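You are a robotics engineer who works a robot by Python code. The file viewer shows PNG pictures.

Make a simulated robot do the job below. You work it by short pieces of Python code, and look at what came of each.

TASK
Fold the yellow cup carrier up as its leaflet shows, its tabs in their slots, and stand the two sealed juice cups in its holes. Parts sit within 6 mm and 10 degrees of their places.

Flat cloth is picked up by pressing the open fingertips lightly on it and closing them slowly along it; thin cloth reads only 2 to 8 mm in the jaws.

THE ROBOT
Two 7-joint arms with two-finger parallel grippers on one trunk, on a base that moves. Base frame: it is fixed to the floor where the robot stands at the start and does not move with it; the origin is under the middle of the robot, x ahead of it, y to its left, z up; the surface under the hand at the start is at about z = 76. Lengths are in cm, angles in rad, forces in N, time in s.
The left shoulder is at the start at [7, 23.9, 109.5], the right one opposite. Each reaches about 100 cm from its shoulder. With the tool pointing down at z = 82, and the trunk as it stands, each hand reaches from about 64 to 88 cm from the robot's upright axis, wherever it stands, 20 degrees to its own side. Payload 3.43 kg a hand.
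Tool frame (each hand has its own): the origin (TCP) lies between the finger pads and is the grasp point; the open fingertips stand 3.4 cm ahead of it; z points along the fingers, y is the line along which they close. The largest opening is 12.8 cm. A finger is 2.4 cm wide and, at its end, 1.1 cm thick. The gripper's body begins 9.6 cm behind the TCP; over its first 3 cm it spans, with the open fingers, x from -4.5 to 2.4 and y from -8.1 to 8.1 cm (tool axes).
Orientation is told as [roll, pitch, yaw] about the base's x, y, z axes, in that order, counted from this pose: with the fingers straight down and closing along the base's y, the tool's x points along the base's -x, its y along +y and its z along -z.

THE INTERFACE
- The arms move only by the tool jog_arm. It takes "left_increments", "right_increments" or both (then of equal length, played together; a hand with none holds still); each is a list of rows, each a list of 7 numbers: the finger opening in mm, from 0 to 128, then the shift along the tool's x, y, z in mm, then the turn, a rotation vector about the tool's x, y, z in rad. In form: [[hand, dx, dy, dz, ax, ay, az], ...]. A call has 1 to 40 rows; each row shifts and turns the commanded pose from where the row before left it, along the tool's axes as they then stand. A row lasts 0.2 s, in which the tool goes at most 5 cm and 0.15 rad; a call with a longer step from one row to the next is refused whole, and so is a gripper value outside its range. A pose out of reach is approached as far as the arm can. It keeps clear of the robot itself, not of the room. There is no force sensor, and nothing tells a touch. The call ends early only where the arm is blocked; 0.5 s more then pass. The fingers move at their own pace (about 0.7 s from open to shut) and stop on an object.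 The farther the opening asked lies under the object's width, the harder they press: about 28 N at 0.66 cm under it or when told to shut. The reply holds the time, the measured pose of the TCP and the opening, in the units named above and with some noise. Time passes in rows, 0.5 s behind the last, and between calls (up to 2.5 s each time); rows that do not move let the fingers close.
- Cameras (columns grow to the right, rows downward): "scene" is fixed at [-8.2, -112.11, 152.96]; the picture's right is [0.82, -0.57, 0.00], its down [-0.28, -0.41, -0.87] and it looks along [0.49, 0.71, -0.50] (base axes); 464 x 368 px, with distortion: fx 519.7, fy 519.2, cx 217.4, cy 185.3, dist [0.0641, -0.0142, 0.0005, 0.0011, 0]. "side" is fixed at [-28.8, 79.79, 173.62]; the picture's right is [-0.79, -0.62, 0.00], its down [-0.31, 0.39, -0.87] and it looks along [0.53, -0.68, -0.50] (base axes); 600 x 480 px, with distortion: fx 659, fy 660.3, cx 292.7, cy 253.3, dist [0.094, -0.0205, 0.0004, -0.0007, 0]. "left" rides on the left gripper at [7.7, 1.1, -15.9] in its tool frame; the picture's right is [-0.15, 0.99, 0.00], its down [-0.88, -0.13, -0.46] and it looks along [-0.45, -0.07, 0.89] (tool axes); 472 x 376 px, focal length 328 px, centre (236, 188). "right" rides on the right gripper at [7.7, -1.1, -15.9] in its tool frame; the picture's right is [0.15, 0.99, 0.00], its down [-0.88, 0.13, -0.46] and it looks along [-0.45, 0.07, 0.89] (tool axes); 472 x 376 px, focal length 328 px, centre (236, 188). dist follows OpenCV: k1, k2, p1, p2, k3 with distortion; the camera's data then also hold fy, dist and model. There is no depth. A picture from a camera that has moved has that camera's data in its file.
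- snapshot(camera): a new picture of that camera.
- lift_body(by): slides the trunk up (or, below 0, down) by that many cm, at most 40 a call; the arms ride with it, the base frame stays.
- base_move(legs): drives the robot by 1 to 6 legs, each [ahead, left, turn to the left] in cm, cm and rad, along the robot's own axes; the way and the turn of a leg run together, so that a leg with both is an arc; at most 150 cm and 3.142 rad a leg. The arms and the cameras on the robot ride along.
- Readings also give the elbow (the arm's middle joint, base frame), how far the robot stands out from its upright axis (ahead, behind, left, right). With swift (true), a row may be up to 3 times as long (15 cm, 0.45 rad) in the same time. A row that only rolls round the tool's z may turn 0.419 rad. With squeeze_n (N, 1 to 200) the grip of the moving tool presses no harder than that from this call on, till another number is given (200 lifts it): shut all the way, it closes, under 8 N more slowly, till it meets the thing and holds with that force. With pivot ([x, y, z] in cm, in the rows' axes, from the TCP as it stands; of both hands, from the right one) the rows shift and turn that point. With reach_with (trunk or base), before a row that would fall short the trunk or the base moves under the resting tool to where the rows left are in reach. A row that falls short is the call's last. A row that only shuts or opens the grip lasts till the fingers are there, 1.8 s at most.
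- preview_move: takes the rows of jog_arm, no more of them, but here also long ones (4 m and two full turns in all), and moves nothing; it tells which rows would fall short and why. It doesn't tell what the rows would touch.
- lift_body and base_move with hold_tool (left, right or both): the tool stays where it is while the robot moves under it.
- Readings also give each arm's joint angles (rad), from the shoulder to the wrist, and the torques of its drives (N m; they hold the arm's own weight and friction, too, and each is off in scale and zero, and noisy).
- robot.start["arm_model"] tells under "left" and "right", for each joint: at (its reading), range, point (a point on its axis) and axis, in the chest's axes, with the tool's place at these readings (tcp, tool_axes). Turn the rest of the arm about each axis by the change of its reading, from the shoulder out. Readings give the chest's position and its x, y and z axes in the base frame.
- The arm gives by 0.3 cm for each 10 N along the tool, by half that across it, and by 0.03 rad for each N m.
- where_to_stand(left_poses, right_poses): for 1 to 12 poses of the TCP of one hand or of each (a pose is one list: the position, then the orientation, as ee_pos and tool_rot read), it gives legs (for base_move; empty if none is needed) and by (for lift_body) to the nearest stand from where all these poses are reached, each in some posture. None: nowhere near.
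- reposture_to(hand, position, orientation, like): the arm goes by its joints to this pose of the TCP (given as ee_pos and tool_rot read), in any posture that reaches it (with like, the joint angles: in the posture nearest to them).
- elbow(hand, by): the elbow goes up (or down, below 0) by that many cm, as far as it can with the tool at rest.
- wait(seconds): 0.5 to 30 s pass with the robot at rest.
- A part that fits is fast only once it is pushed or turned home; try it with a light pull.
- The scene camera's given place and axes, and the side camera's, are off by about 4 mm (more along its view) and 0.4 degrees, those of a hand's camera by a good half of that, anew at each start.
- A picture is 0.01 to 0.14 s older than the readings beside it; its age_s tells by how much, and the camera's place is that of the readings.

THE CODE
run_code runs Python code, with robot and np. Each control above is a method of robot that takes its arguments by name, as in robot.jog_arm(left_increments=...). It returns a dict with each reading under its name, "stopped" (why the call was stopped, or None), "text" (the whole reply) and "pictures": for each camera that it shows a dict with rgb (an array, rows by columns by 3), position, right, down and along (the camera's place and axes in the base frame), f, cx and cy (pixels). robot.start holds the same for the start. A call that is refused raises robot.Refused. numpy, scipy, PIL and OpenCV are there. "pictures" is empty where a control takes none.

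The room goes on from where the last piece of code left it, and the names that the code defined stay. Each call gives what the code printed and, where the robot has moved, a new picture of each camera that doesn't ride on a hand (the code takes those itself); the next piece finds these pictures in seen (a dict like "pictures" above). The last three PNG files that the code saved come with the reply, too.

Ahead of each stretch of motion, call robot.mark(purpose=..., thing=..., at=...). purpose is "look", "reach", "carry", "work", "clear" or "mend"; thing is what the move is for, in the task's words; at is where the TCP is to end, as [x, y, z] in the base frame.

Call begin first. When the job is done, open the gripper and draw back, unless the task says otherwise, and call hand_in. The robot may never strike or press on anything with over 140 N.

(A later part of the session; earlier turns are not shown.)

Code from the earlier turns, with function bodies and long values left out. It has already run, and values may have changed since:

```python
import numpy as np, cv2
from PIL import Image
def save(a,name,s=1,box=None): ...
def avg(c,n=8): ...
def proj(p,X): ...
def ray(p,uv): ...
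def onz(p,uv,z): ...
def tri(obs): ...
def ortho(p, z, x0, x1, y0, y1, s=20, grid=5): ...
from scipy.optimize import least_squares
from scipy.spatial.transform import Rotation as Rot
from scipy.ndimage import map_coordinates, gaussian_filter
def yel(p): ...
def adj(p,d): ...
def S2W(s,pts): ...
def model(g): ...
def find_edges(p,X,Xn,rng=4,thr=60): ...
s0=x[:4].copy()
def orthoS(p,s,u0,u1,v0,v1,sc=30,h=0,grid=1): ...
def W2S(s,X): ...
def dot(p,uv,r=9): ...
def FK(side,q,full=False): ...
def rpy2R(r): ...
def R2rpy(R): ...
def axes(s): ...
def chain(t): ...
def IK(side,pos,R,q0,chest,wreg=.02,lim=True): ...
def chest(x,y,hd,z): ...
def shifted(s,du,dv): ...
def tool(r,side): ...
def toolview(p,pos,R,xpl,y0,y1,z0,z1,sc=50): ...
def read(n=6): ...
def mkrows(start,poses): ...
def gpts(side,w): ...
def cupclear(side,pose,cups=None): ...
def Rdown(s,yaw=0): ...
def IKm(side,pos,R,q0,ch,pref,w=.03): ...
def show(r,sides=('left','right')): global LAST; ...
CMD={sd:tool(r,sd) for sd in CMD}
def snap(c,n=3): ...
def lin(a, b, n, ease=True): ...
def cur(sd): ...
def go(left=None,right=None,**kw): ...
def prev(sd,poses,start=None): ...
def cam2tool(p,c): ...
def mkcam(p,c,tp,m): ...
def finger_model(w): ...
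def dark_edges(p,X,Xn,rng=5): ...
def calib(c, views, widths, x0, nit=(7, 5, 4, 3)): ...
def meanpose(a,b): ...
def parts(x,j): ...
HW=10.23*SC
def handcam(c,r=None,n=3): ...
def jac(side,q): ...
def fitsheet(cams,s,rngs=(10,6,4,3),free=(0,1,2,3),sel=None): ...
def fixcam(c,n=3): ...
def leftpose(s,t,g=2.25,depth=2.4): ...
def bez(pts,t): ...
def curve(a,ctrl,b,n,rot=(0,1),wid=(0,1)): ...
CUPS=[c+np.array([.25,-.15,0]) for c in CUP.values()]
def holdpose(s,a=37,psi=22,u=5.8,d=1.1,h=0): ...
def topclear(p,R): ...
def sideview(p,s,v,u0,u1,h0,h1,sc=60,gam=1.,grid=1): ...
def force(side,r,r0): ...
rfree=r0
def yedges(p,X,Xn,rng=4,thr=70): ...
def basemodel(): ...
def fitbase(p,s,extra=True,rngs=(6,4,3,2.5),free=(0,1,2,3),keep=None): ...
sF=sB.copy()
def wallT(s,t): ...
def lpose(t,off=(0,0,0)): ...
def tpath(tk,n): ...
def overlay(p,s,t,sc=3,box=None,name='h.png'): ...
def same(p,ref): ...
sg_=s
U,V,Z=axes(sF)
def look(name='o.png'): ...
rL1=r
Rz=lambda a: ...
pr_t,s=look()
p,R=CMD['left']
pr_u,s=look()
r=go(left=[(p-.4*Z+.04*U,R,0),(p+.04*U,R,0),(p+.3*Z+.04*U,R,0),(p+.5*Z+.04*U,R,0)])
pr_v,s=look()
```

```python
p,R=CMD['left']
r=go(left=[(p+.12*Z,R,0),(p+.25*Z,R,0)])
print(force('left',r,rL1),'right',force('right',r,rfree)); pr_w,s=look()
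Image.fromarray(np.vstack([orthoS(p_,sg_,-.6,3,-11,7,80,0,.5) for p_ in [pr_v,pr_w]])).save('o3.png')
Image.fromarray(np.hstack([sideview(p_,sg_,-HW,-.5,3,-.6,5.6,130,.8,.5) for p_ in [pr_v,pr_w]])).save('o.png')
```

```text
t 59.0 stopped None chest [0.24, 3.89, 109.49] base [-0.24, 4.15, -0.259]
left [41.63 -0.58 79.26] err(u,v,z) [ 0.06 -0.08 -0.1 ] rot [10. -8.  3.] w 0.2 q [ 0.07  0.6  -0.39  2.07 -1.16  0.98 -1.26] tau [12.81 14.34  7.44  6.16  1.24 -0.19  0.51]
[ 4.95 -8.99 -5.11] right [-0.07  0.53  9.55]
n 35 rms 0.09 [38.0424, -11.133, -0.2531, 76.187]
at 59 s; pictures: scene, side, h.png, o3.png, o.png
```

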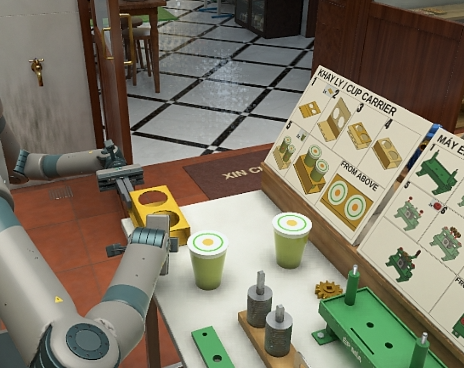

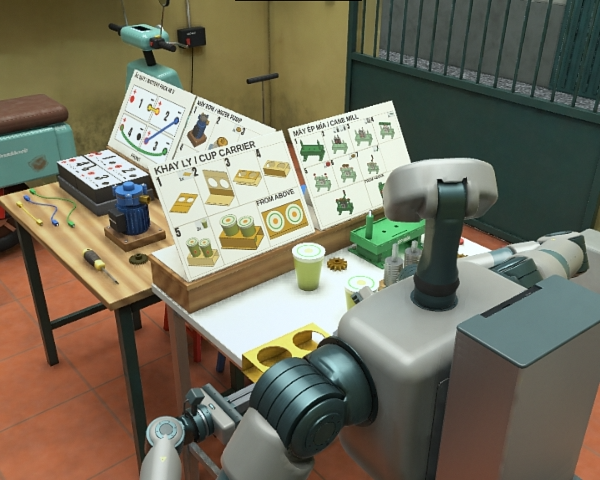

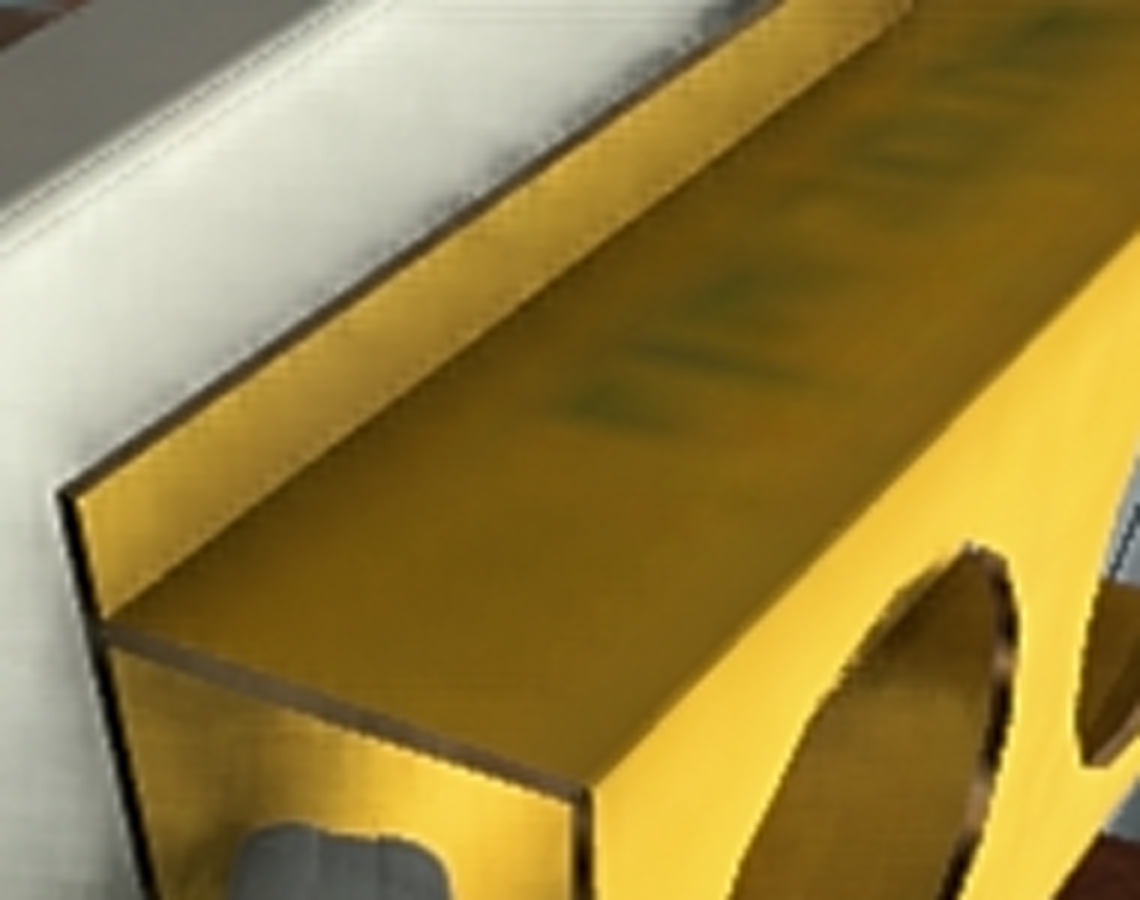

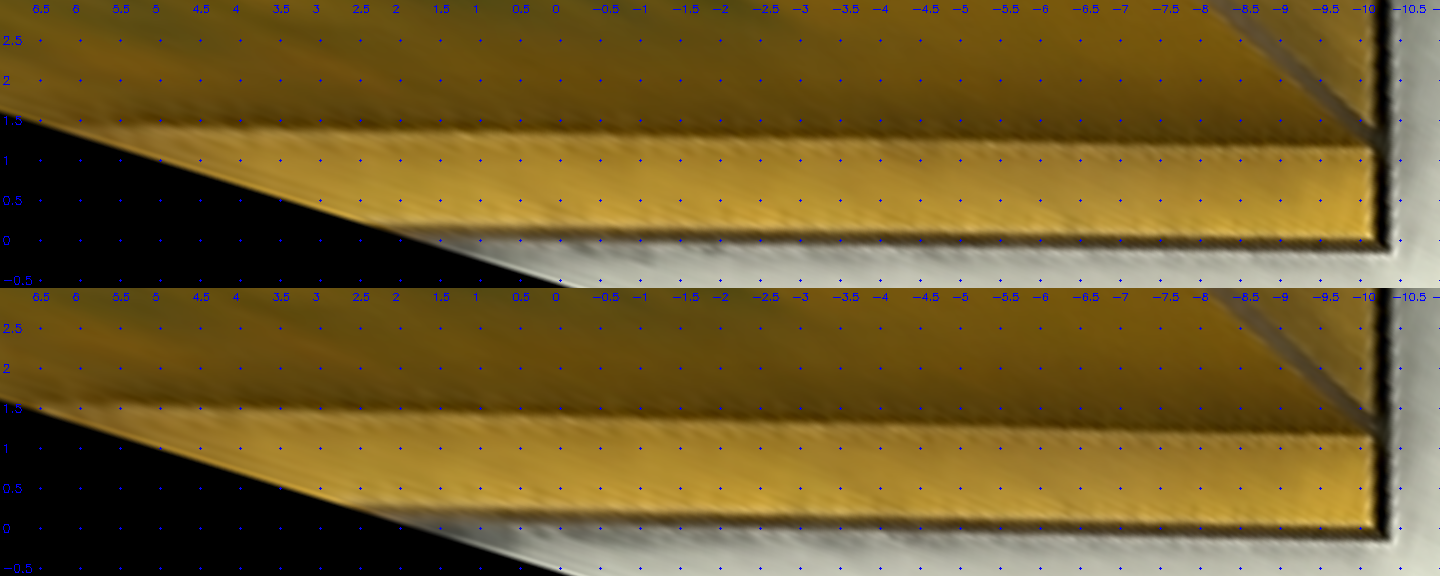

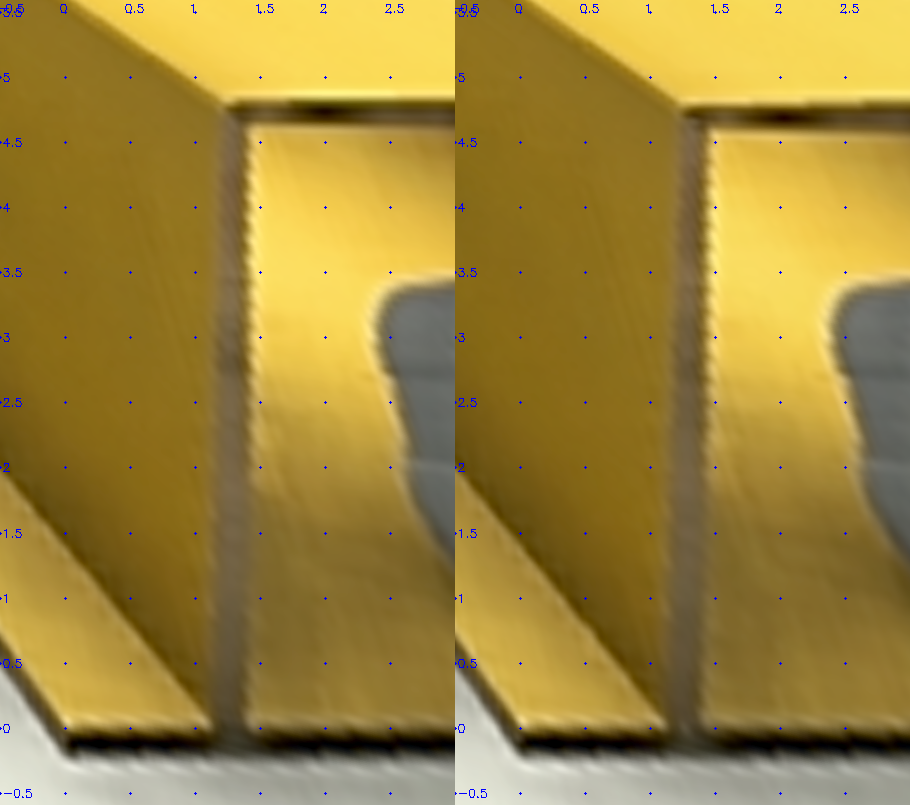

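```python
p,R=CMD['right']; zt=R[:,2]
pathR=[(p+.35*Z-.1*zt,R,0),(p+.7*Z-.9*zt,R,0),(p+.9*Z-2.1*zt,R,0),(p+1.2*Z-3*zt,R,0)]
print(prev('right',pathR),np.min([cupclear('right',q,CUPS) for q in pathR],0))
robot.mark(purpose='clear',thing='yellow cup carrier',at=[float(a) for a in pathR[-1][0]])
r=go(right=pathR); show(r,['left'])
pr=handcam('right',r); save(pr['rgb'],'h.png',4,(160,0,472,260))
pl=handcam('left',r); save(pl['rgb'],'h2.png',3,(40,60,400,290))
```

```text
every row is in reach [ 2.19 20.95  0.26]
t 60.2 stopped None chest [0.27, 3.89, 109.49] base [-0.24, 4.16, -0.259]
right [ 38.08 -25.1   81.42] err(u,v,z) [ 0.07 -0.15 -0.03] rot [0. 1. 2.] w 0.0 q [ 0.84  1.29 -1.24  2.4   1.3  -0.5   1.4 ] tau [12.39 12.1   6.83  6.28  0.15  1.02 -0.09]
t 60.2 stopped None chest [0.27, 3.89, 109.49] base [-0.24, 4.16, -0.259]
left [41.72 -0.5  79.27] err(u,v,z) [ 0.13  0.02 -0.09] rot [-2.  0. -6.] w 0.2 q [ 0.07  0.6  -0.39  2.06 -1.14  0.99 -1.27] tau [12.46 13.21  7.6   5.08  0.74 -0.64  0.21]
at 60 s; pictures: scene, side, h.png, h2.png
```

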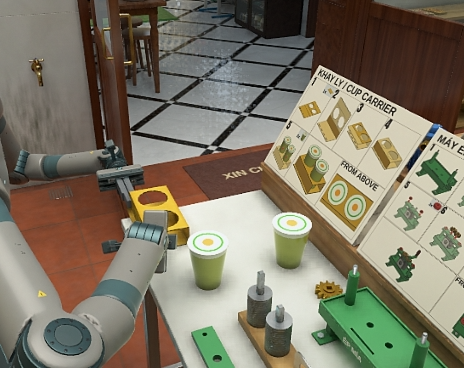

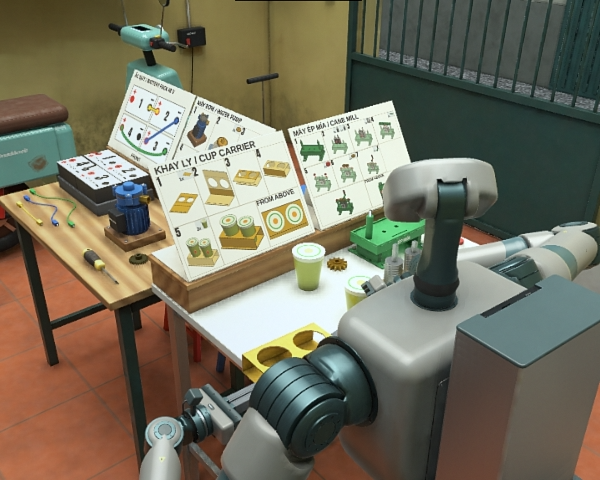

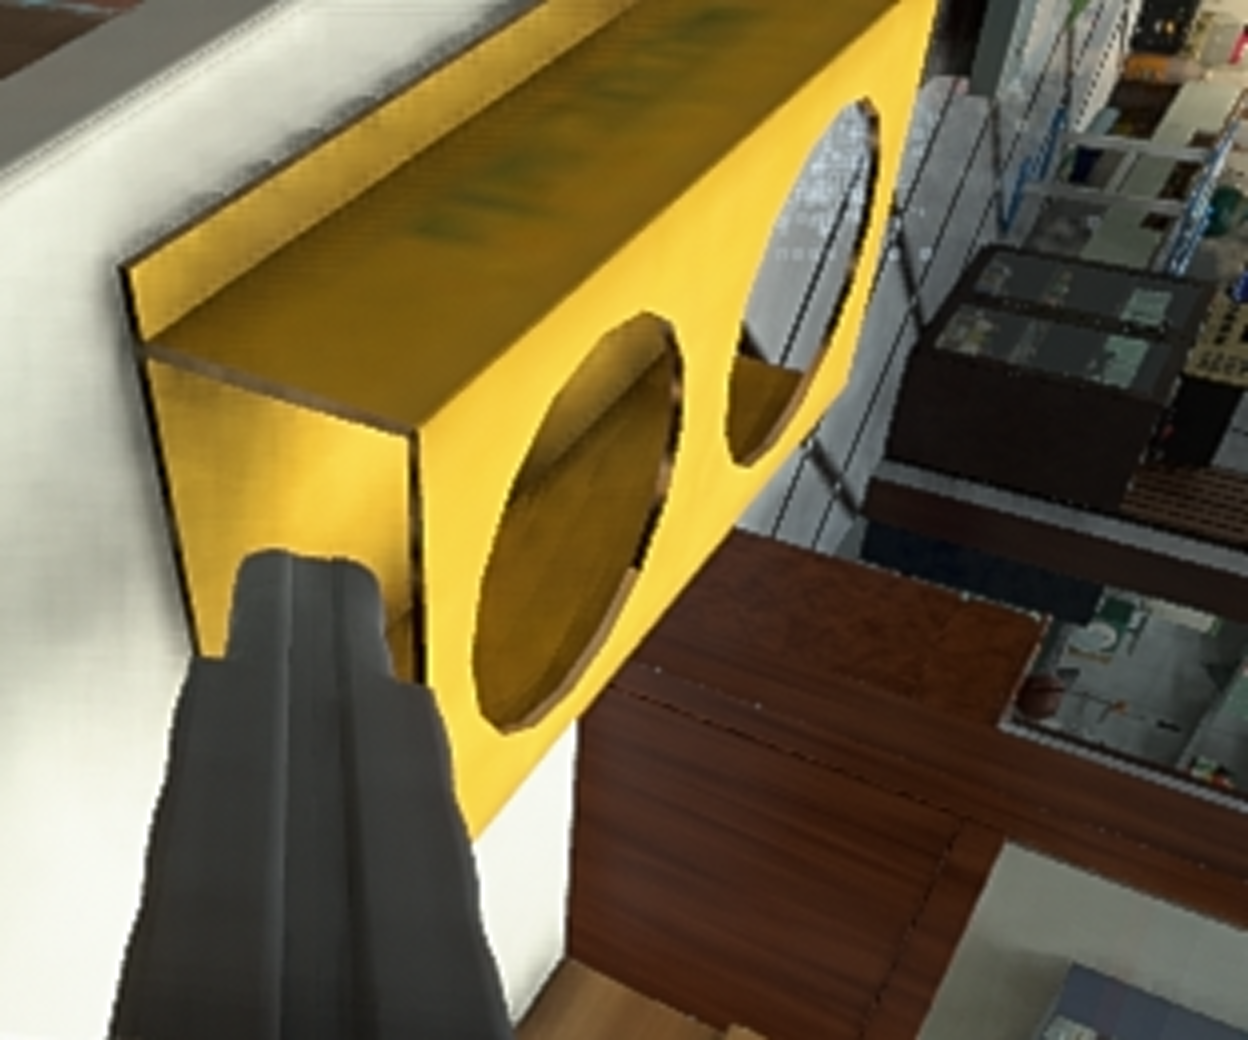

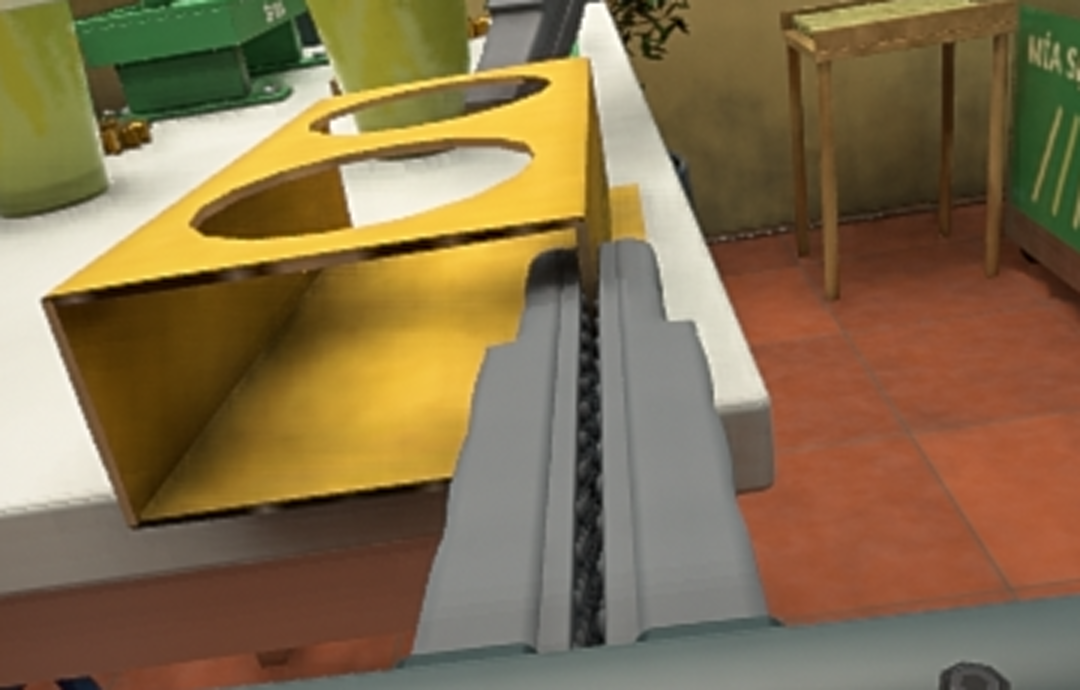

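```python
YAW=1.22; Rc=Rdown(sF,YAW)
cfar=CUPS[1].copy(); cnear=CUPS[0].copy()
p,R=CMD['right']; pre=cfar+6.5*Z
pathR=curve(cur('right'),[p+14*Z+1*U,p+22*Z+8*U+1*V,pre+3*Z],(pre,Rc,118),22,rot=(.08,.9),wid=(.4,.9))
pL,RL=CMD['left']; Rx=lambda a: Rot.from_rotvec(U*a).as_matrix()
endL=np.r_[(pL+4.9*U-7.0*V)[:2],78.72]; RL2=Rx(-.014)@RL
pathL=[cur('left')]*6+curve(cur('left'),[pL+1.3*Z+.5*U-.7*V,endL+2*Z],(endL,RL2,0),14)
def boxclear(pose,off):
    X=W2S(sF,pose[0]+gpts('right',pose[2])@pose[1].T-off)
    d=np.c_[np.maximum(-X[:,0],X[:,0]-11.7),np.abs(X[:,1])-HW,X[:,2]-5.2]
    return np.linalg.norm(np.clip(d,0,None),axis=1).min().round(1)
for i,q in enumerate(pathR): print(i,W2S(s0,q[0])[0],cupclear('right',q,CUPS),boxclear(q,pathL[min(i,len(pathL)-1)][0]-pL))
print(np.abs(np.linalg.norm(np.array(mkrows(CMD['right'],pathR))[:,4:],axis=1)).max())
hl=S2W(shifted(sF,4.9,-7),[6.4,5,10.6])[0]; hr=S2W(shifted(sF,4.9,-7),[6.4,-5,10.6])[0]
print(prev('right',pathR+[(cfar,Rc,90),(cfar+7*Z,Rc,90),(hl+7*Z,Rc,90),(hl,Rc,90),(hl+7*Z,Rc,90),(cnear+6*Z,Rc,90),(cnear,Rc,90),(hr+7*Z,Rc,90),(hr,Rc,90)]), prev('left',pathL))
```

```text
0 [-1.21 -5.01  6.56] [ 2.21 21.77  3.97] 0.2
1 [-1.02 -5.    8.08] [ 2.23 21.86  5.49] 0.8
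2 [-0.7  -5.    9.83] [ 2.15 21.86  7.23] 1.9
3 [-0.21 -5.03 11.73] [ 1.61 21.22  9.01] 3.6
4 [ 0.5  -5.1  13.67] [ 3.17 20.08 10.83] 5.4
5 [ 1.46 -5.26 15.56] [ 5.62 18.66 12.59] 7.2
6 [ 2.7  -5.54 17.31] [ 7.73 17.49 14.22] 8.8
7 [ 4.25 -5.98 18.84] [ 8.86 16.67 15.63] 10.1
8 [ 6.08 -6.6  20.09] [ 8.76 16.3  16.78] 11.1
9 [ 8.17 -7.4  21.01] [ 8.27 16.11 17.38] 11.8
10 [10.45 -8.37 21.59] [ 8.02 13.56 17.63] 12.5
11 [12.84 -9.49 21.83] [ 8.38 10.9  17.67] 13.3
12 [ 15.26 -10.7   21.78] [ 9.53  8.45 17.53] 13.6
13 [ 17.6  -11.94  21.47] [10.4   6.55 17.26] 13.5
14 [ 19.75 -13.14  20.97] [10.16  5.82 16.89] 13.4
15 [ 21.63 -14.23  20.35] [ 9.81  5.42 16.49] 13.3
16 [ 23.17 -15.16  19.69] [ 9.5   5.02 16.09] 13.3
17 [ 24.35 -15.89  19.04] [ 9.23  4.67 15.73] 13.1
18 [ 25.16 -16.4   18.45] [ 9.19  4.29 15.32] 13.1
19 [ 25.64 -16.71  17.96] [ 9.37  3.94 14.83] 13.2
20 [ 25.86 -16.86  17.57] [ 9.42  3.67 14.44] 13.1
21 [ 25.91 -16.89  17.3 ] [ 9.37  3.45 14.17] 13.0
0.1323990494081515
every row is in reach every row is in reach
at 60 s; pictures: scene, side
```

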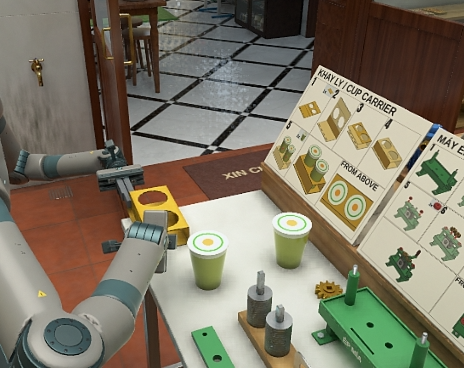

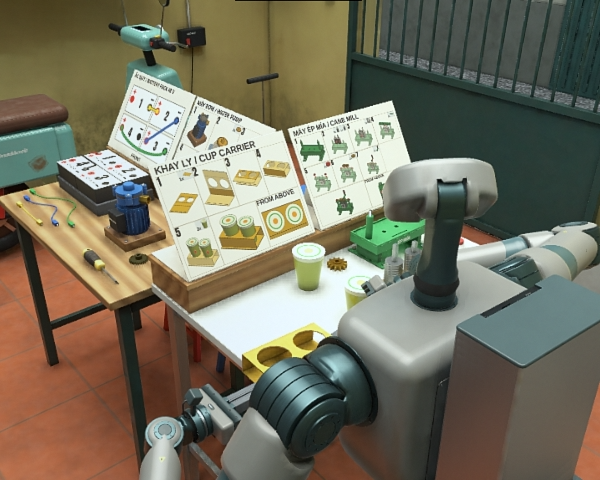

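```python
zt=R[:,2]
print(W2S(sF,p+np.array([[1.2,1.1,3.4],[-1.2,1.1,3.4]])@R.T))
p1=p-.7*zt-.2*Z; p2=p-1.7*zt+.1*Z
pathR=[(p1,R,0),(p2,R,0)]+curve((p2,R,0),[p2+14*Z,p+22*Z+8*U+1*V,pre+3*Z],(pre,Rc,118),21,rot=(.12,.92),wid=(.4,.9))
pathL=[cur('left')]*7+curve(cur('left'),[pL+1.3*Z+.5*U-.7*V,endL+2*Z],(endL,RL2,0),14)
print([(cupclear('right',q,CUPS)[0],boxclear(q,pathL[min(i,len(pathL)-1)][0]-pL)) for i,q in enumerate(pathR[:9])])
mx=np.linalg.norm(np.array(mkrows(CMD['right'],pathR))[:,4:],axis=1).max(); pv=prev('right',pathR); print(mx,pv)
assert mx<.15 and pv.startswith('every') and min(cupclear('right',q,CUPS)[0] for q in pathR)>1.4
robot.mark(purpose='carry',thing='yellow cup carrier',at=[float(a) for a in endL])
r=go(left=pathL,right=pathR)
print(force('left',r,rL1))
pr=handcam('right',r); pl=handcam('left',r); pr_x,pl_x=pr,pl
save(pr['rgb'],'h.png',2); save(pl['rgb'],'h2.png',3,(40,20,400,290))
```

```text
[[  3.71  -9.82   4.2 ]
 [  5.91 -10.8    4.2 ]]
[(np.float64(2.27), np.float64(0.2)), (np.float64(2.5), np.float64(0.9)), (np.float64(2.75), np.float64(1.6)), (np.float64(3.08), np.float64(2.4)), (np.float64(3.46), np.float64(3.6)), (np.float64(3.6), np.float64(5.3)), (np.float64(4.37), np.float64(7.1)), (np.float64(6.72), np.float64(8.6)), (np.float64(8.5), np.float64(10.0))]
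0.14236848674255262 every row is in reach
t 65.1 stopped None chest [0.39, 3.9, 109.42] base [-0.24, 4.15, -0.259]
left [44.8  -8.4  78.81] err(u,v,z) [0.07 0.06 0.09] rot [-2. -5.  3.] w 0.2 q [ 0.21  0.45 -0.5   1.93 -1.25  0.96 -1.23] tau [15.59  9.47  6.47  4.05  0.4  -0.39  0.46]
right [ 62.08 -42.78  93.35] err(u,v,z) [ 0.23 -0.05 -0.05] rot [-1.  0. -0.] w 11.8 q [ 1.55  0.62 -1.31  1.29  1.48 -1.81 -0.59] tau [28.44  0.76  7.48  3.06 -0.06  0.15 -0.05]
[-4.36  5.69 -2.85]
at 65 s; pictures: scene, side, h.png, h2.png
```

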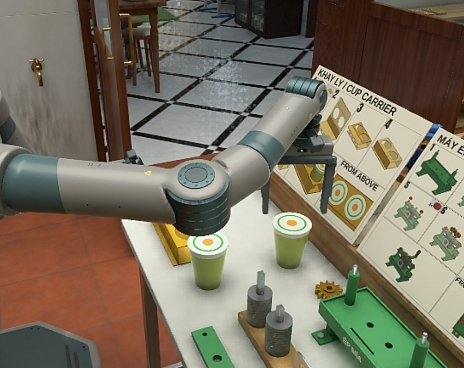

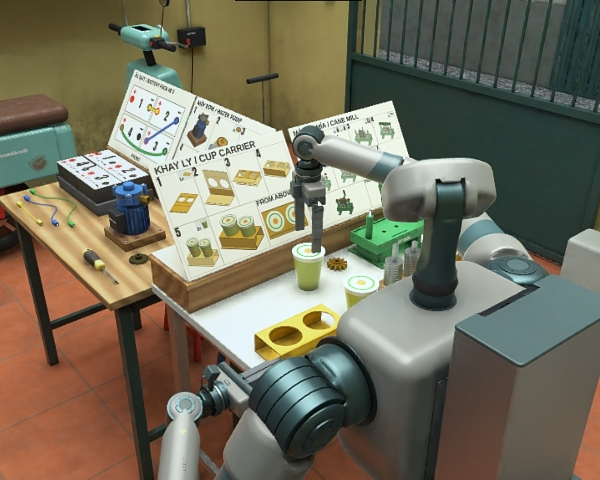

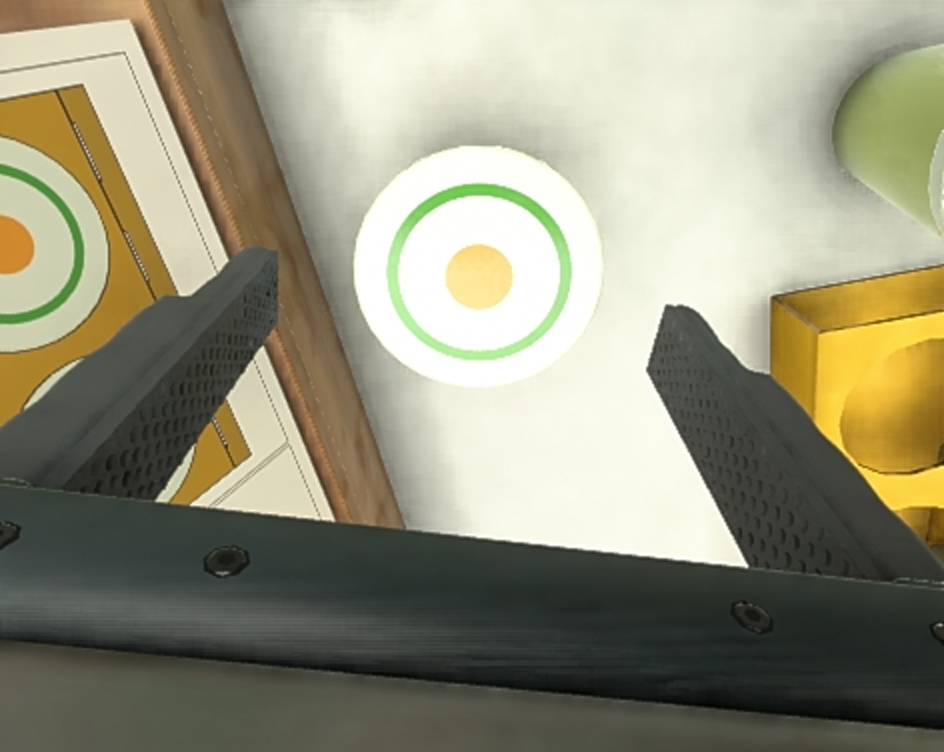

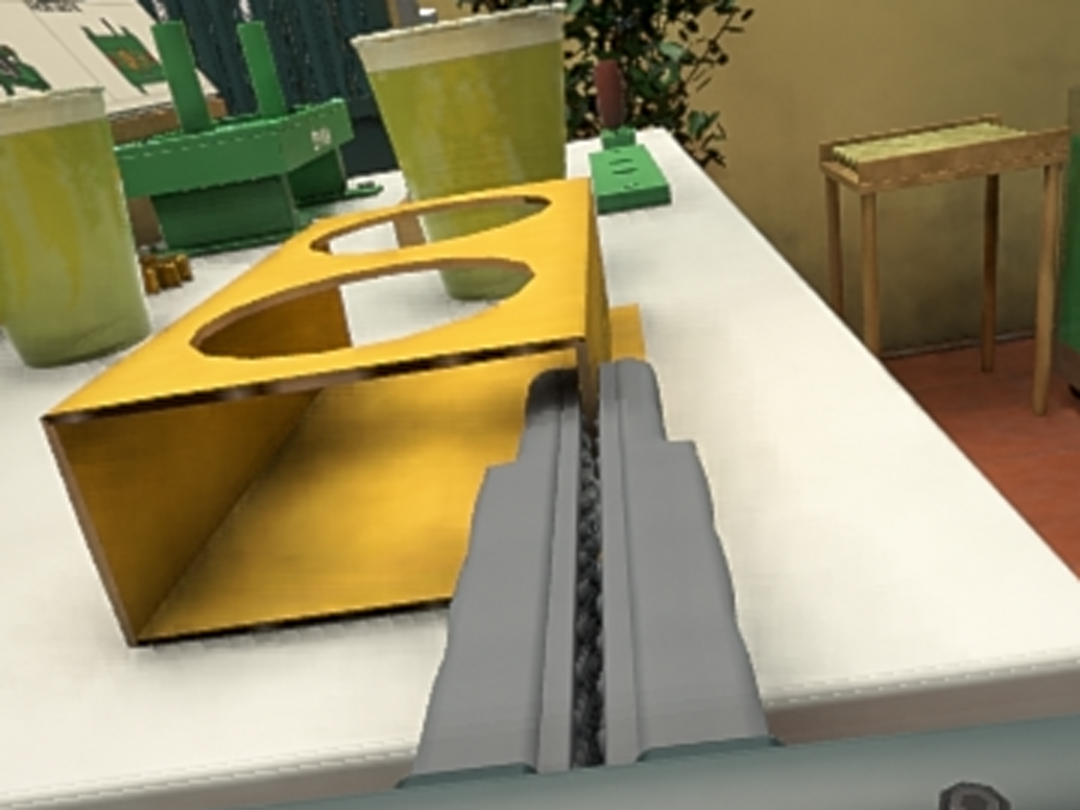

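```python
def ring(p,c,rr=3.08):
    # fit the green ring on the lid: centre x,y,z
    a=p['rgb'].astype(float); G=a[...,1]-(a[...,0]+a[...,2])/2; c=np.array(c,float)
    th=np.arange(0,6.28,.1); e=np.c_[np.cos(th),np.sin(th),0*th]
    for w in (1.0,.6,.45):
        t=np.linspace(rr-w,rr+w,41); obs=[]
        for k in range(len(th)):
            uv=proj(p,c+t[:,None]*e[k])
            if uv.min()<1 or uv[:,0].max()>470 or uv[:,1].max()>374: continue
            g=map_coordinates(G,[uv[:,1],uv[:,0]],order=1)
            if g.max()<25: continue
            g=np.clip(g-.5*g.max(),0,None); obs.append((g[:,None]*uv).sum(0)/g.sum())
        D=np.array([ray(p,o) for o in obs])
        def res(y):
            X=p['position']+D*((y[2]-p['position'][2])/D[:,2])[:,None]; return np.linalg.norm(X[:,:2]-y[:2],axis=1)-rr
        o=least_squares(res,c,loss='soft_l1',f_scale=.05); c=o.x
    print('ring',len(obs),np.sqrt(np.mean(o.fun**2)).round(3),c); return c
c1=ring(pr_x,cfar); print('by dot',onz(pr_x,dot(pr_x,(239,138),22),86.95),'prior',cfar)
cf=onz(pr_x,dot(pr_x,(239,138),22),86.95)
pL,RL=CMD['left']
pathL=[(pL,RL,8),(pL,RL,15),(pL,RL,18)]+curve((pL,RL,18),[pL+6*V],(pL+11*V+3*Z,RL,40),7,wid=(.5,1))
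pg=np.r_[cf[:2],86.45]-.1*U
pathR=[cur('right')]*2+lin(cur('right'),(pg,Rc,110),8)
robot.mark(purpose='reach',thing='sealed juice cup',at=[float(a) for a in pg])
r=go(left=pathL,right=pathR)
pr=handcam('right',r); pl=handcam('left',r); pr_y,pl_y=pr,pl
c1=ring(pr,cf); print('cup in tool',pr['tp'][1].T@(c1-pr['tp'][0]))
save(pr['rgb'],'h.png',2); save(pl['rgb'],'h2.png',4,(80,20,340,260))
```

```text
ring 63 0.005 [ 61.76 -42.55  86.64]
by dot [ 61.65 -42.75  86.95] prior [ 61.87 -42.68  86.9 ]
t 68.3 stopped None chest [0.2, 3.87, 109.56] base [-0.24, 4.15, -0.259]
left [47.45  2.24 81.72] err(u,v,z) [0.16 0.02 0.  ] rot [ 1.  3. -3.] w 3.99 q [ 0.15  0.62 -0.32  1.96 -1.04  1.08 -1.27] tau [14.3  14.32  8.82  2.99  0.66 -0.47  0.3 ]
right [ 61.59 -42.75  86.43] err(u,v,z) [ 0.04 -0.01 -0.02] rot [-0.  4.  1.] w 11.03 q [ 1.45  0.65 -1.33  1.33  1.44 -1.71 -0.58] tau [27.96  0.87  7.9   3.32 -0.06  0.07 -0.07]
ring 63 0.003 [ 61.69 -42.54  86.64]
cup in tool [-0.18  0.01 -0.2 ]
at 68 s; pictures: scene, side, h.png, h2.png
```

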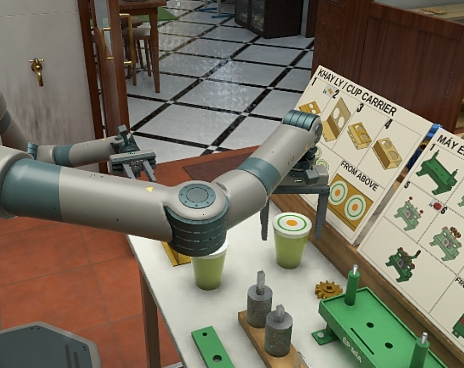

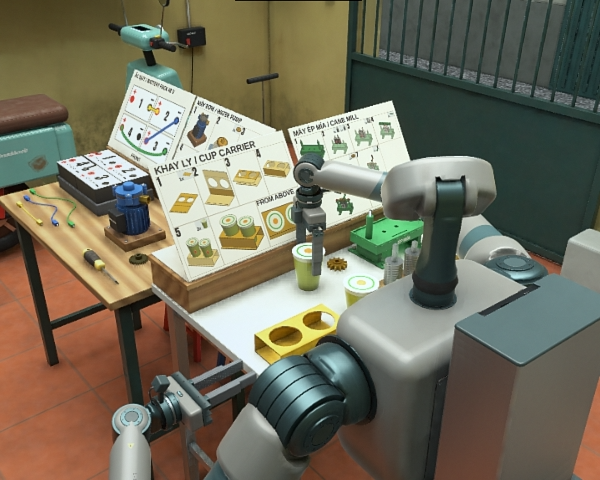

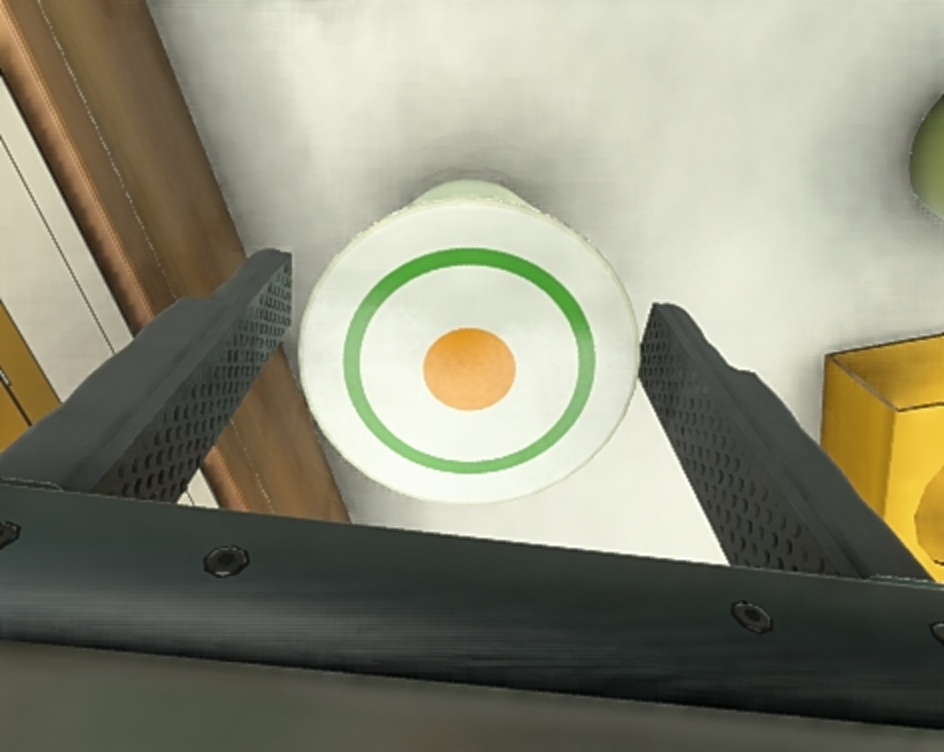

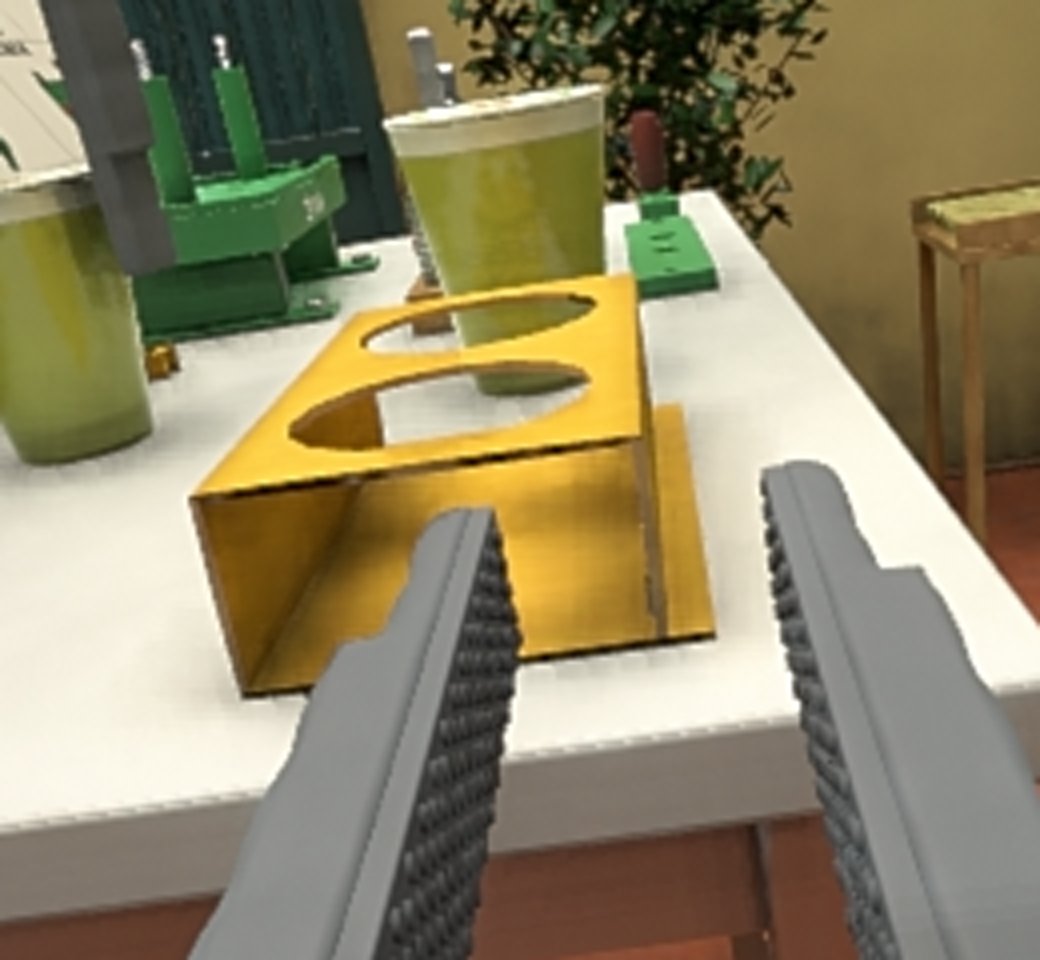

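```python
def uvc(X,Y,s,o=(0,0)): return np.array([o[0]+(X+.5)/s-.5,o[1]+(Y+.5)/s-.5])
obs=[(pl_y,(0,HW,0),uvc(715,634,4,(80,20))),(pl_y,(11.57,HW,-.22),uvc(245,696,4,(80,20))),(pl_y,(11.57,HW,4.82),uvc(191,497,4,(80,20))),(pl_y,(1.24,HW,4.82),uvc(640,436,4,(80,20))),
(pl_y,(1.24,-HW,4.82),uvc(635,274,4,(80,20))),(pl_y,(11.57,-HW,4.82),uvc(356,313,4,(80,20))),(pl_y,(0,-HW,0),uvc(681,405,4,(80,20))),
(pr_x,(11.57,-HW,-.2),uvc(771,297,2)),(pr_x,(11.57,-HW,4.82),uvc(818,332,2)),(pr_y,(11.57,-HW,-.2),uvc(824,354,2)),(pr_y,(11.57,-HW,4.82),uvc(896,410,2))]
def res(y,ob):
    out=[]
    for p,q,uv in ob:
        q=np.array(q,float); q[0]+=y[4]*q[2]; out+=list(proj(p,S2W(y[:4],q))[0]-uv)
    return np.array(out)
y0=np.r_[shifted(sF,4.9,-7),0]
for nm,ob in [('left only',obs[:7]),('all',obs)]:
    o=least_squares(res,y0,args=(ob,)); print(nm,np.round(o.x,3),'shear deg',np.degrees(o.x[4]).round(1),o.fun.round(1))
sT=o.x[:4].copy(); shear=o.x[4]
HL=S2W(sT,[6.42+shear*4.8,4.99,0])[0]; HR=S2W(sT,[6.42+shear*4.8,-4.99,0])[0]; print(HL,HR,W2S(s0,np.array([HL,HR])))
Image.fromarray(np.hstack([orthoS(p,sT,-2,14,-12,12,28,4.82) for p in [pr_x,fixcam('side')]])).save('o.png')
Image.fromarray(sideview(pl_y,sT,HW,-1,13,-1,6,80,.8,1)).save('o2.png')
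```

```text
left only [ 40.65 -19.63  -0.25  76.09  -0.03] shear deg -1.9 [-0.  -1.9 -0.6  0.2 -0.4  0.8  0.4 -0.   0.4  0.6  0.1  1.4  0.5 -0.5]
all [ 40.73 -19.1   -0.24  76.27  -0.04] shear deg -2.3 [ 1.2 -1.4 -1.7  1.3 -1.6  0.8  1.6 -0.5  0.3 -0.  -0.9  0.9  0.4 -0.7 -0.1 -1.4  0.7 -0.5  0.  -0.  -0.4  0.3]
[ 47.98 -15.75  76.27] [ 45.59 -25.44  76.27] [[ 6.28  6.19  0.17]
 [ 6.15 -3.79  0.17]]
at 68 s; pictures: o.png, o2.png
```

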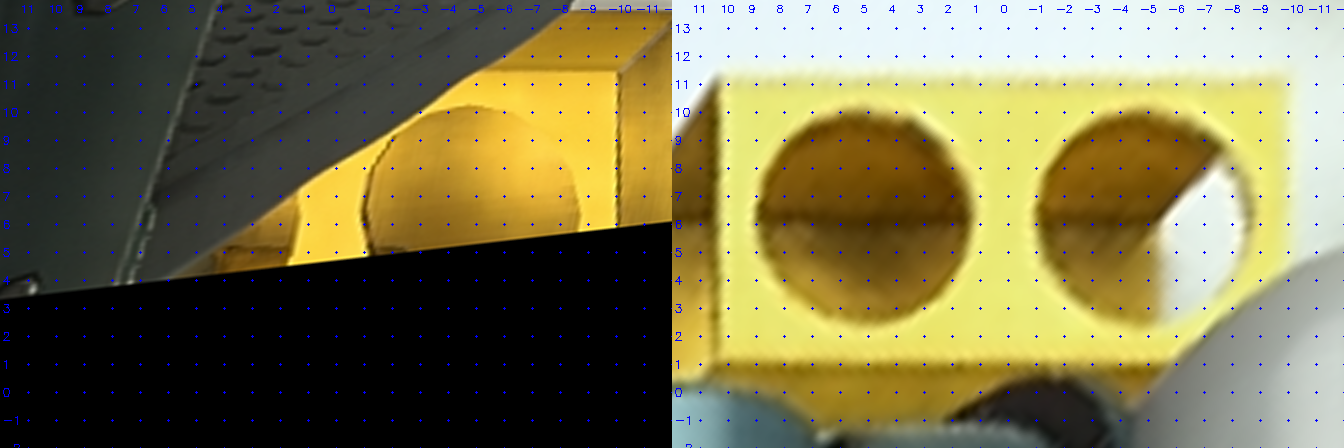

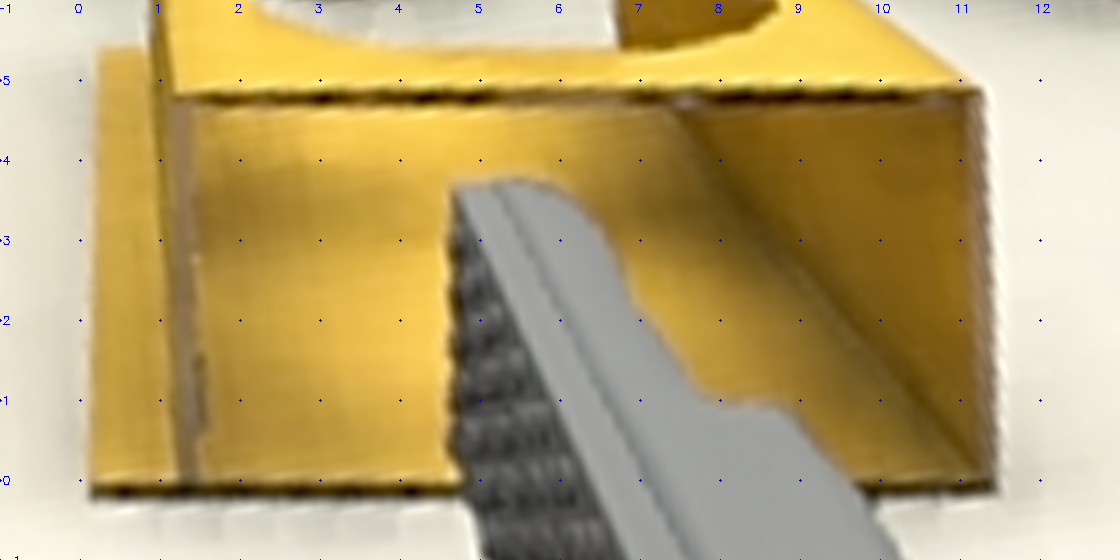

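```python
p,R=CMD['right']; r00=LAST
r=go(right=[(p,R,0)],squeeze_n=15)
pr=handcam('right',r); c1=ring(pr,c1); cit=pr['tp'][1].T@(c1-pr['tp'][0]); print('cup in tool',cit)
assert 8.3<r['right_width']<9.3
zgrasp=p[2]; rg=r
hov=np.r_[(HL+.12*V-R@cit)[:2],zgrasp+.24+4.85+1.3]
pathR=curve(cur('right'),[p+8*Z,p+9*Z+(hov-p)*[.3,.3,0],hov+2.5*Z],(hov,R,0),18)
print([ (round(q[0][2]-zgrasp,1),round(np.linalg.norm((q[0]-HR)[:2]),1)) for q in pathR])
robot.mark(purpose='carry',thing='sealed juice cup',at=[float(a) for a in np.r_[hov[:2],zgrasp+.24]])
r=go(right=pathR)
pr=handcam('right',r); pl=handcam('left'); pr_z,pl_z=pr,pl
c1=ring(pr,pr['tp'][0]+pr['tp'][1]@cit); print('cup in tool',pr['tp'][1].T@(c1-pr['tp'][0]))
save(pr['rgb'],'h.png',2); save(pl['rgb'],'h2.png',4,(80,0,340,240))
Image.fromarray(orthoS(pr,sT,-2,14,-12,12,45,4.82)).save('o.png')
```

```text
t 69.7 stopped None chest [0.19, 3.87, 109.57] base [-0.24, 4.15, -0.259]
right [ 61.6  -42.75  86.41] err(u,v,z) [ 0.05 -0.01 -0.04] rot [-0.  5.  1.] w 8.65 q [ 1.45  0.64 -1.33  1.33  1.44 -1.71 -0.58] tau [28.7   0.41  7.87  3.9   0.19  0.11 -0.06]
ring 63 0.005 [ 61.69 -42.53  86.65]
cup in tool [-0.19  0.02 -0.23]
[(np.float64(0.9), np.float64(23.5)), (np.float64(1.9), np.float64(23.3)), (np.float64(3.1), np.float64(22.9)), (np.float64(4.2), np.float64(22.1)), (np.float64(5.3), np.float64(20.9)), (np.float64(6.3), np.float64(19.2)), (np.float64(7.0), np.float64(17.0)), (np.float64(7.6), np.float64(14.5)), (np.float64(8.0), np.float64(11.7)), (np.float64(8.2), np.float64(9.1)), (np.float64(8.2), np.float64(7.2)), (np.float64(8.2), np.float64(6.4)), (np.float64(8.0), np.float64(6.9)), (np.float64(7.7), np.float64(8.0)), (np.float64(7.3), np.float64(8.9)), (np.float64(7.0), np.float64(9.5)), (np.float64(6.7), np.float64(9.8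)), (np.float64(6.4), np.float64(9.9))]
t 73.7 stopped None chest [0.42, 3.89, 109.28] base [-0.24, 4.15, -0.259]
right [ 47.98 -15.61  92.88] err(u,v,z) [0.02 0.19 0.04] rot [-2.  6.  1.] w 8.65 q [ 1.64  0.46 -1.45  1.98  1.69 -1.69  0.29] tau [26.46  0.47  9.28  0.85 -0.05  0.15 -0.11]
ring 63 0.005 [ 48.05 -15.49  93.11]
cup in tool [-0.19  0.02 -0.23]
at 74 s; pictures: scene, side, h.png, h2.png, o.png
```

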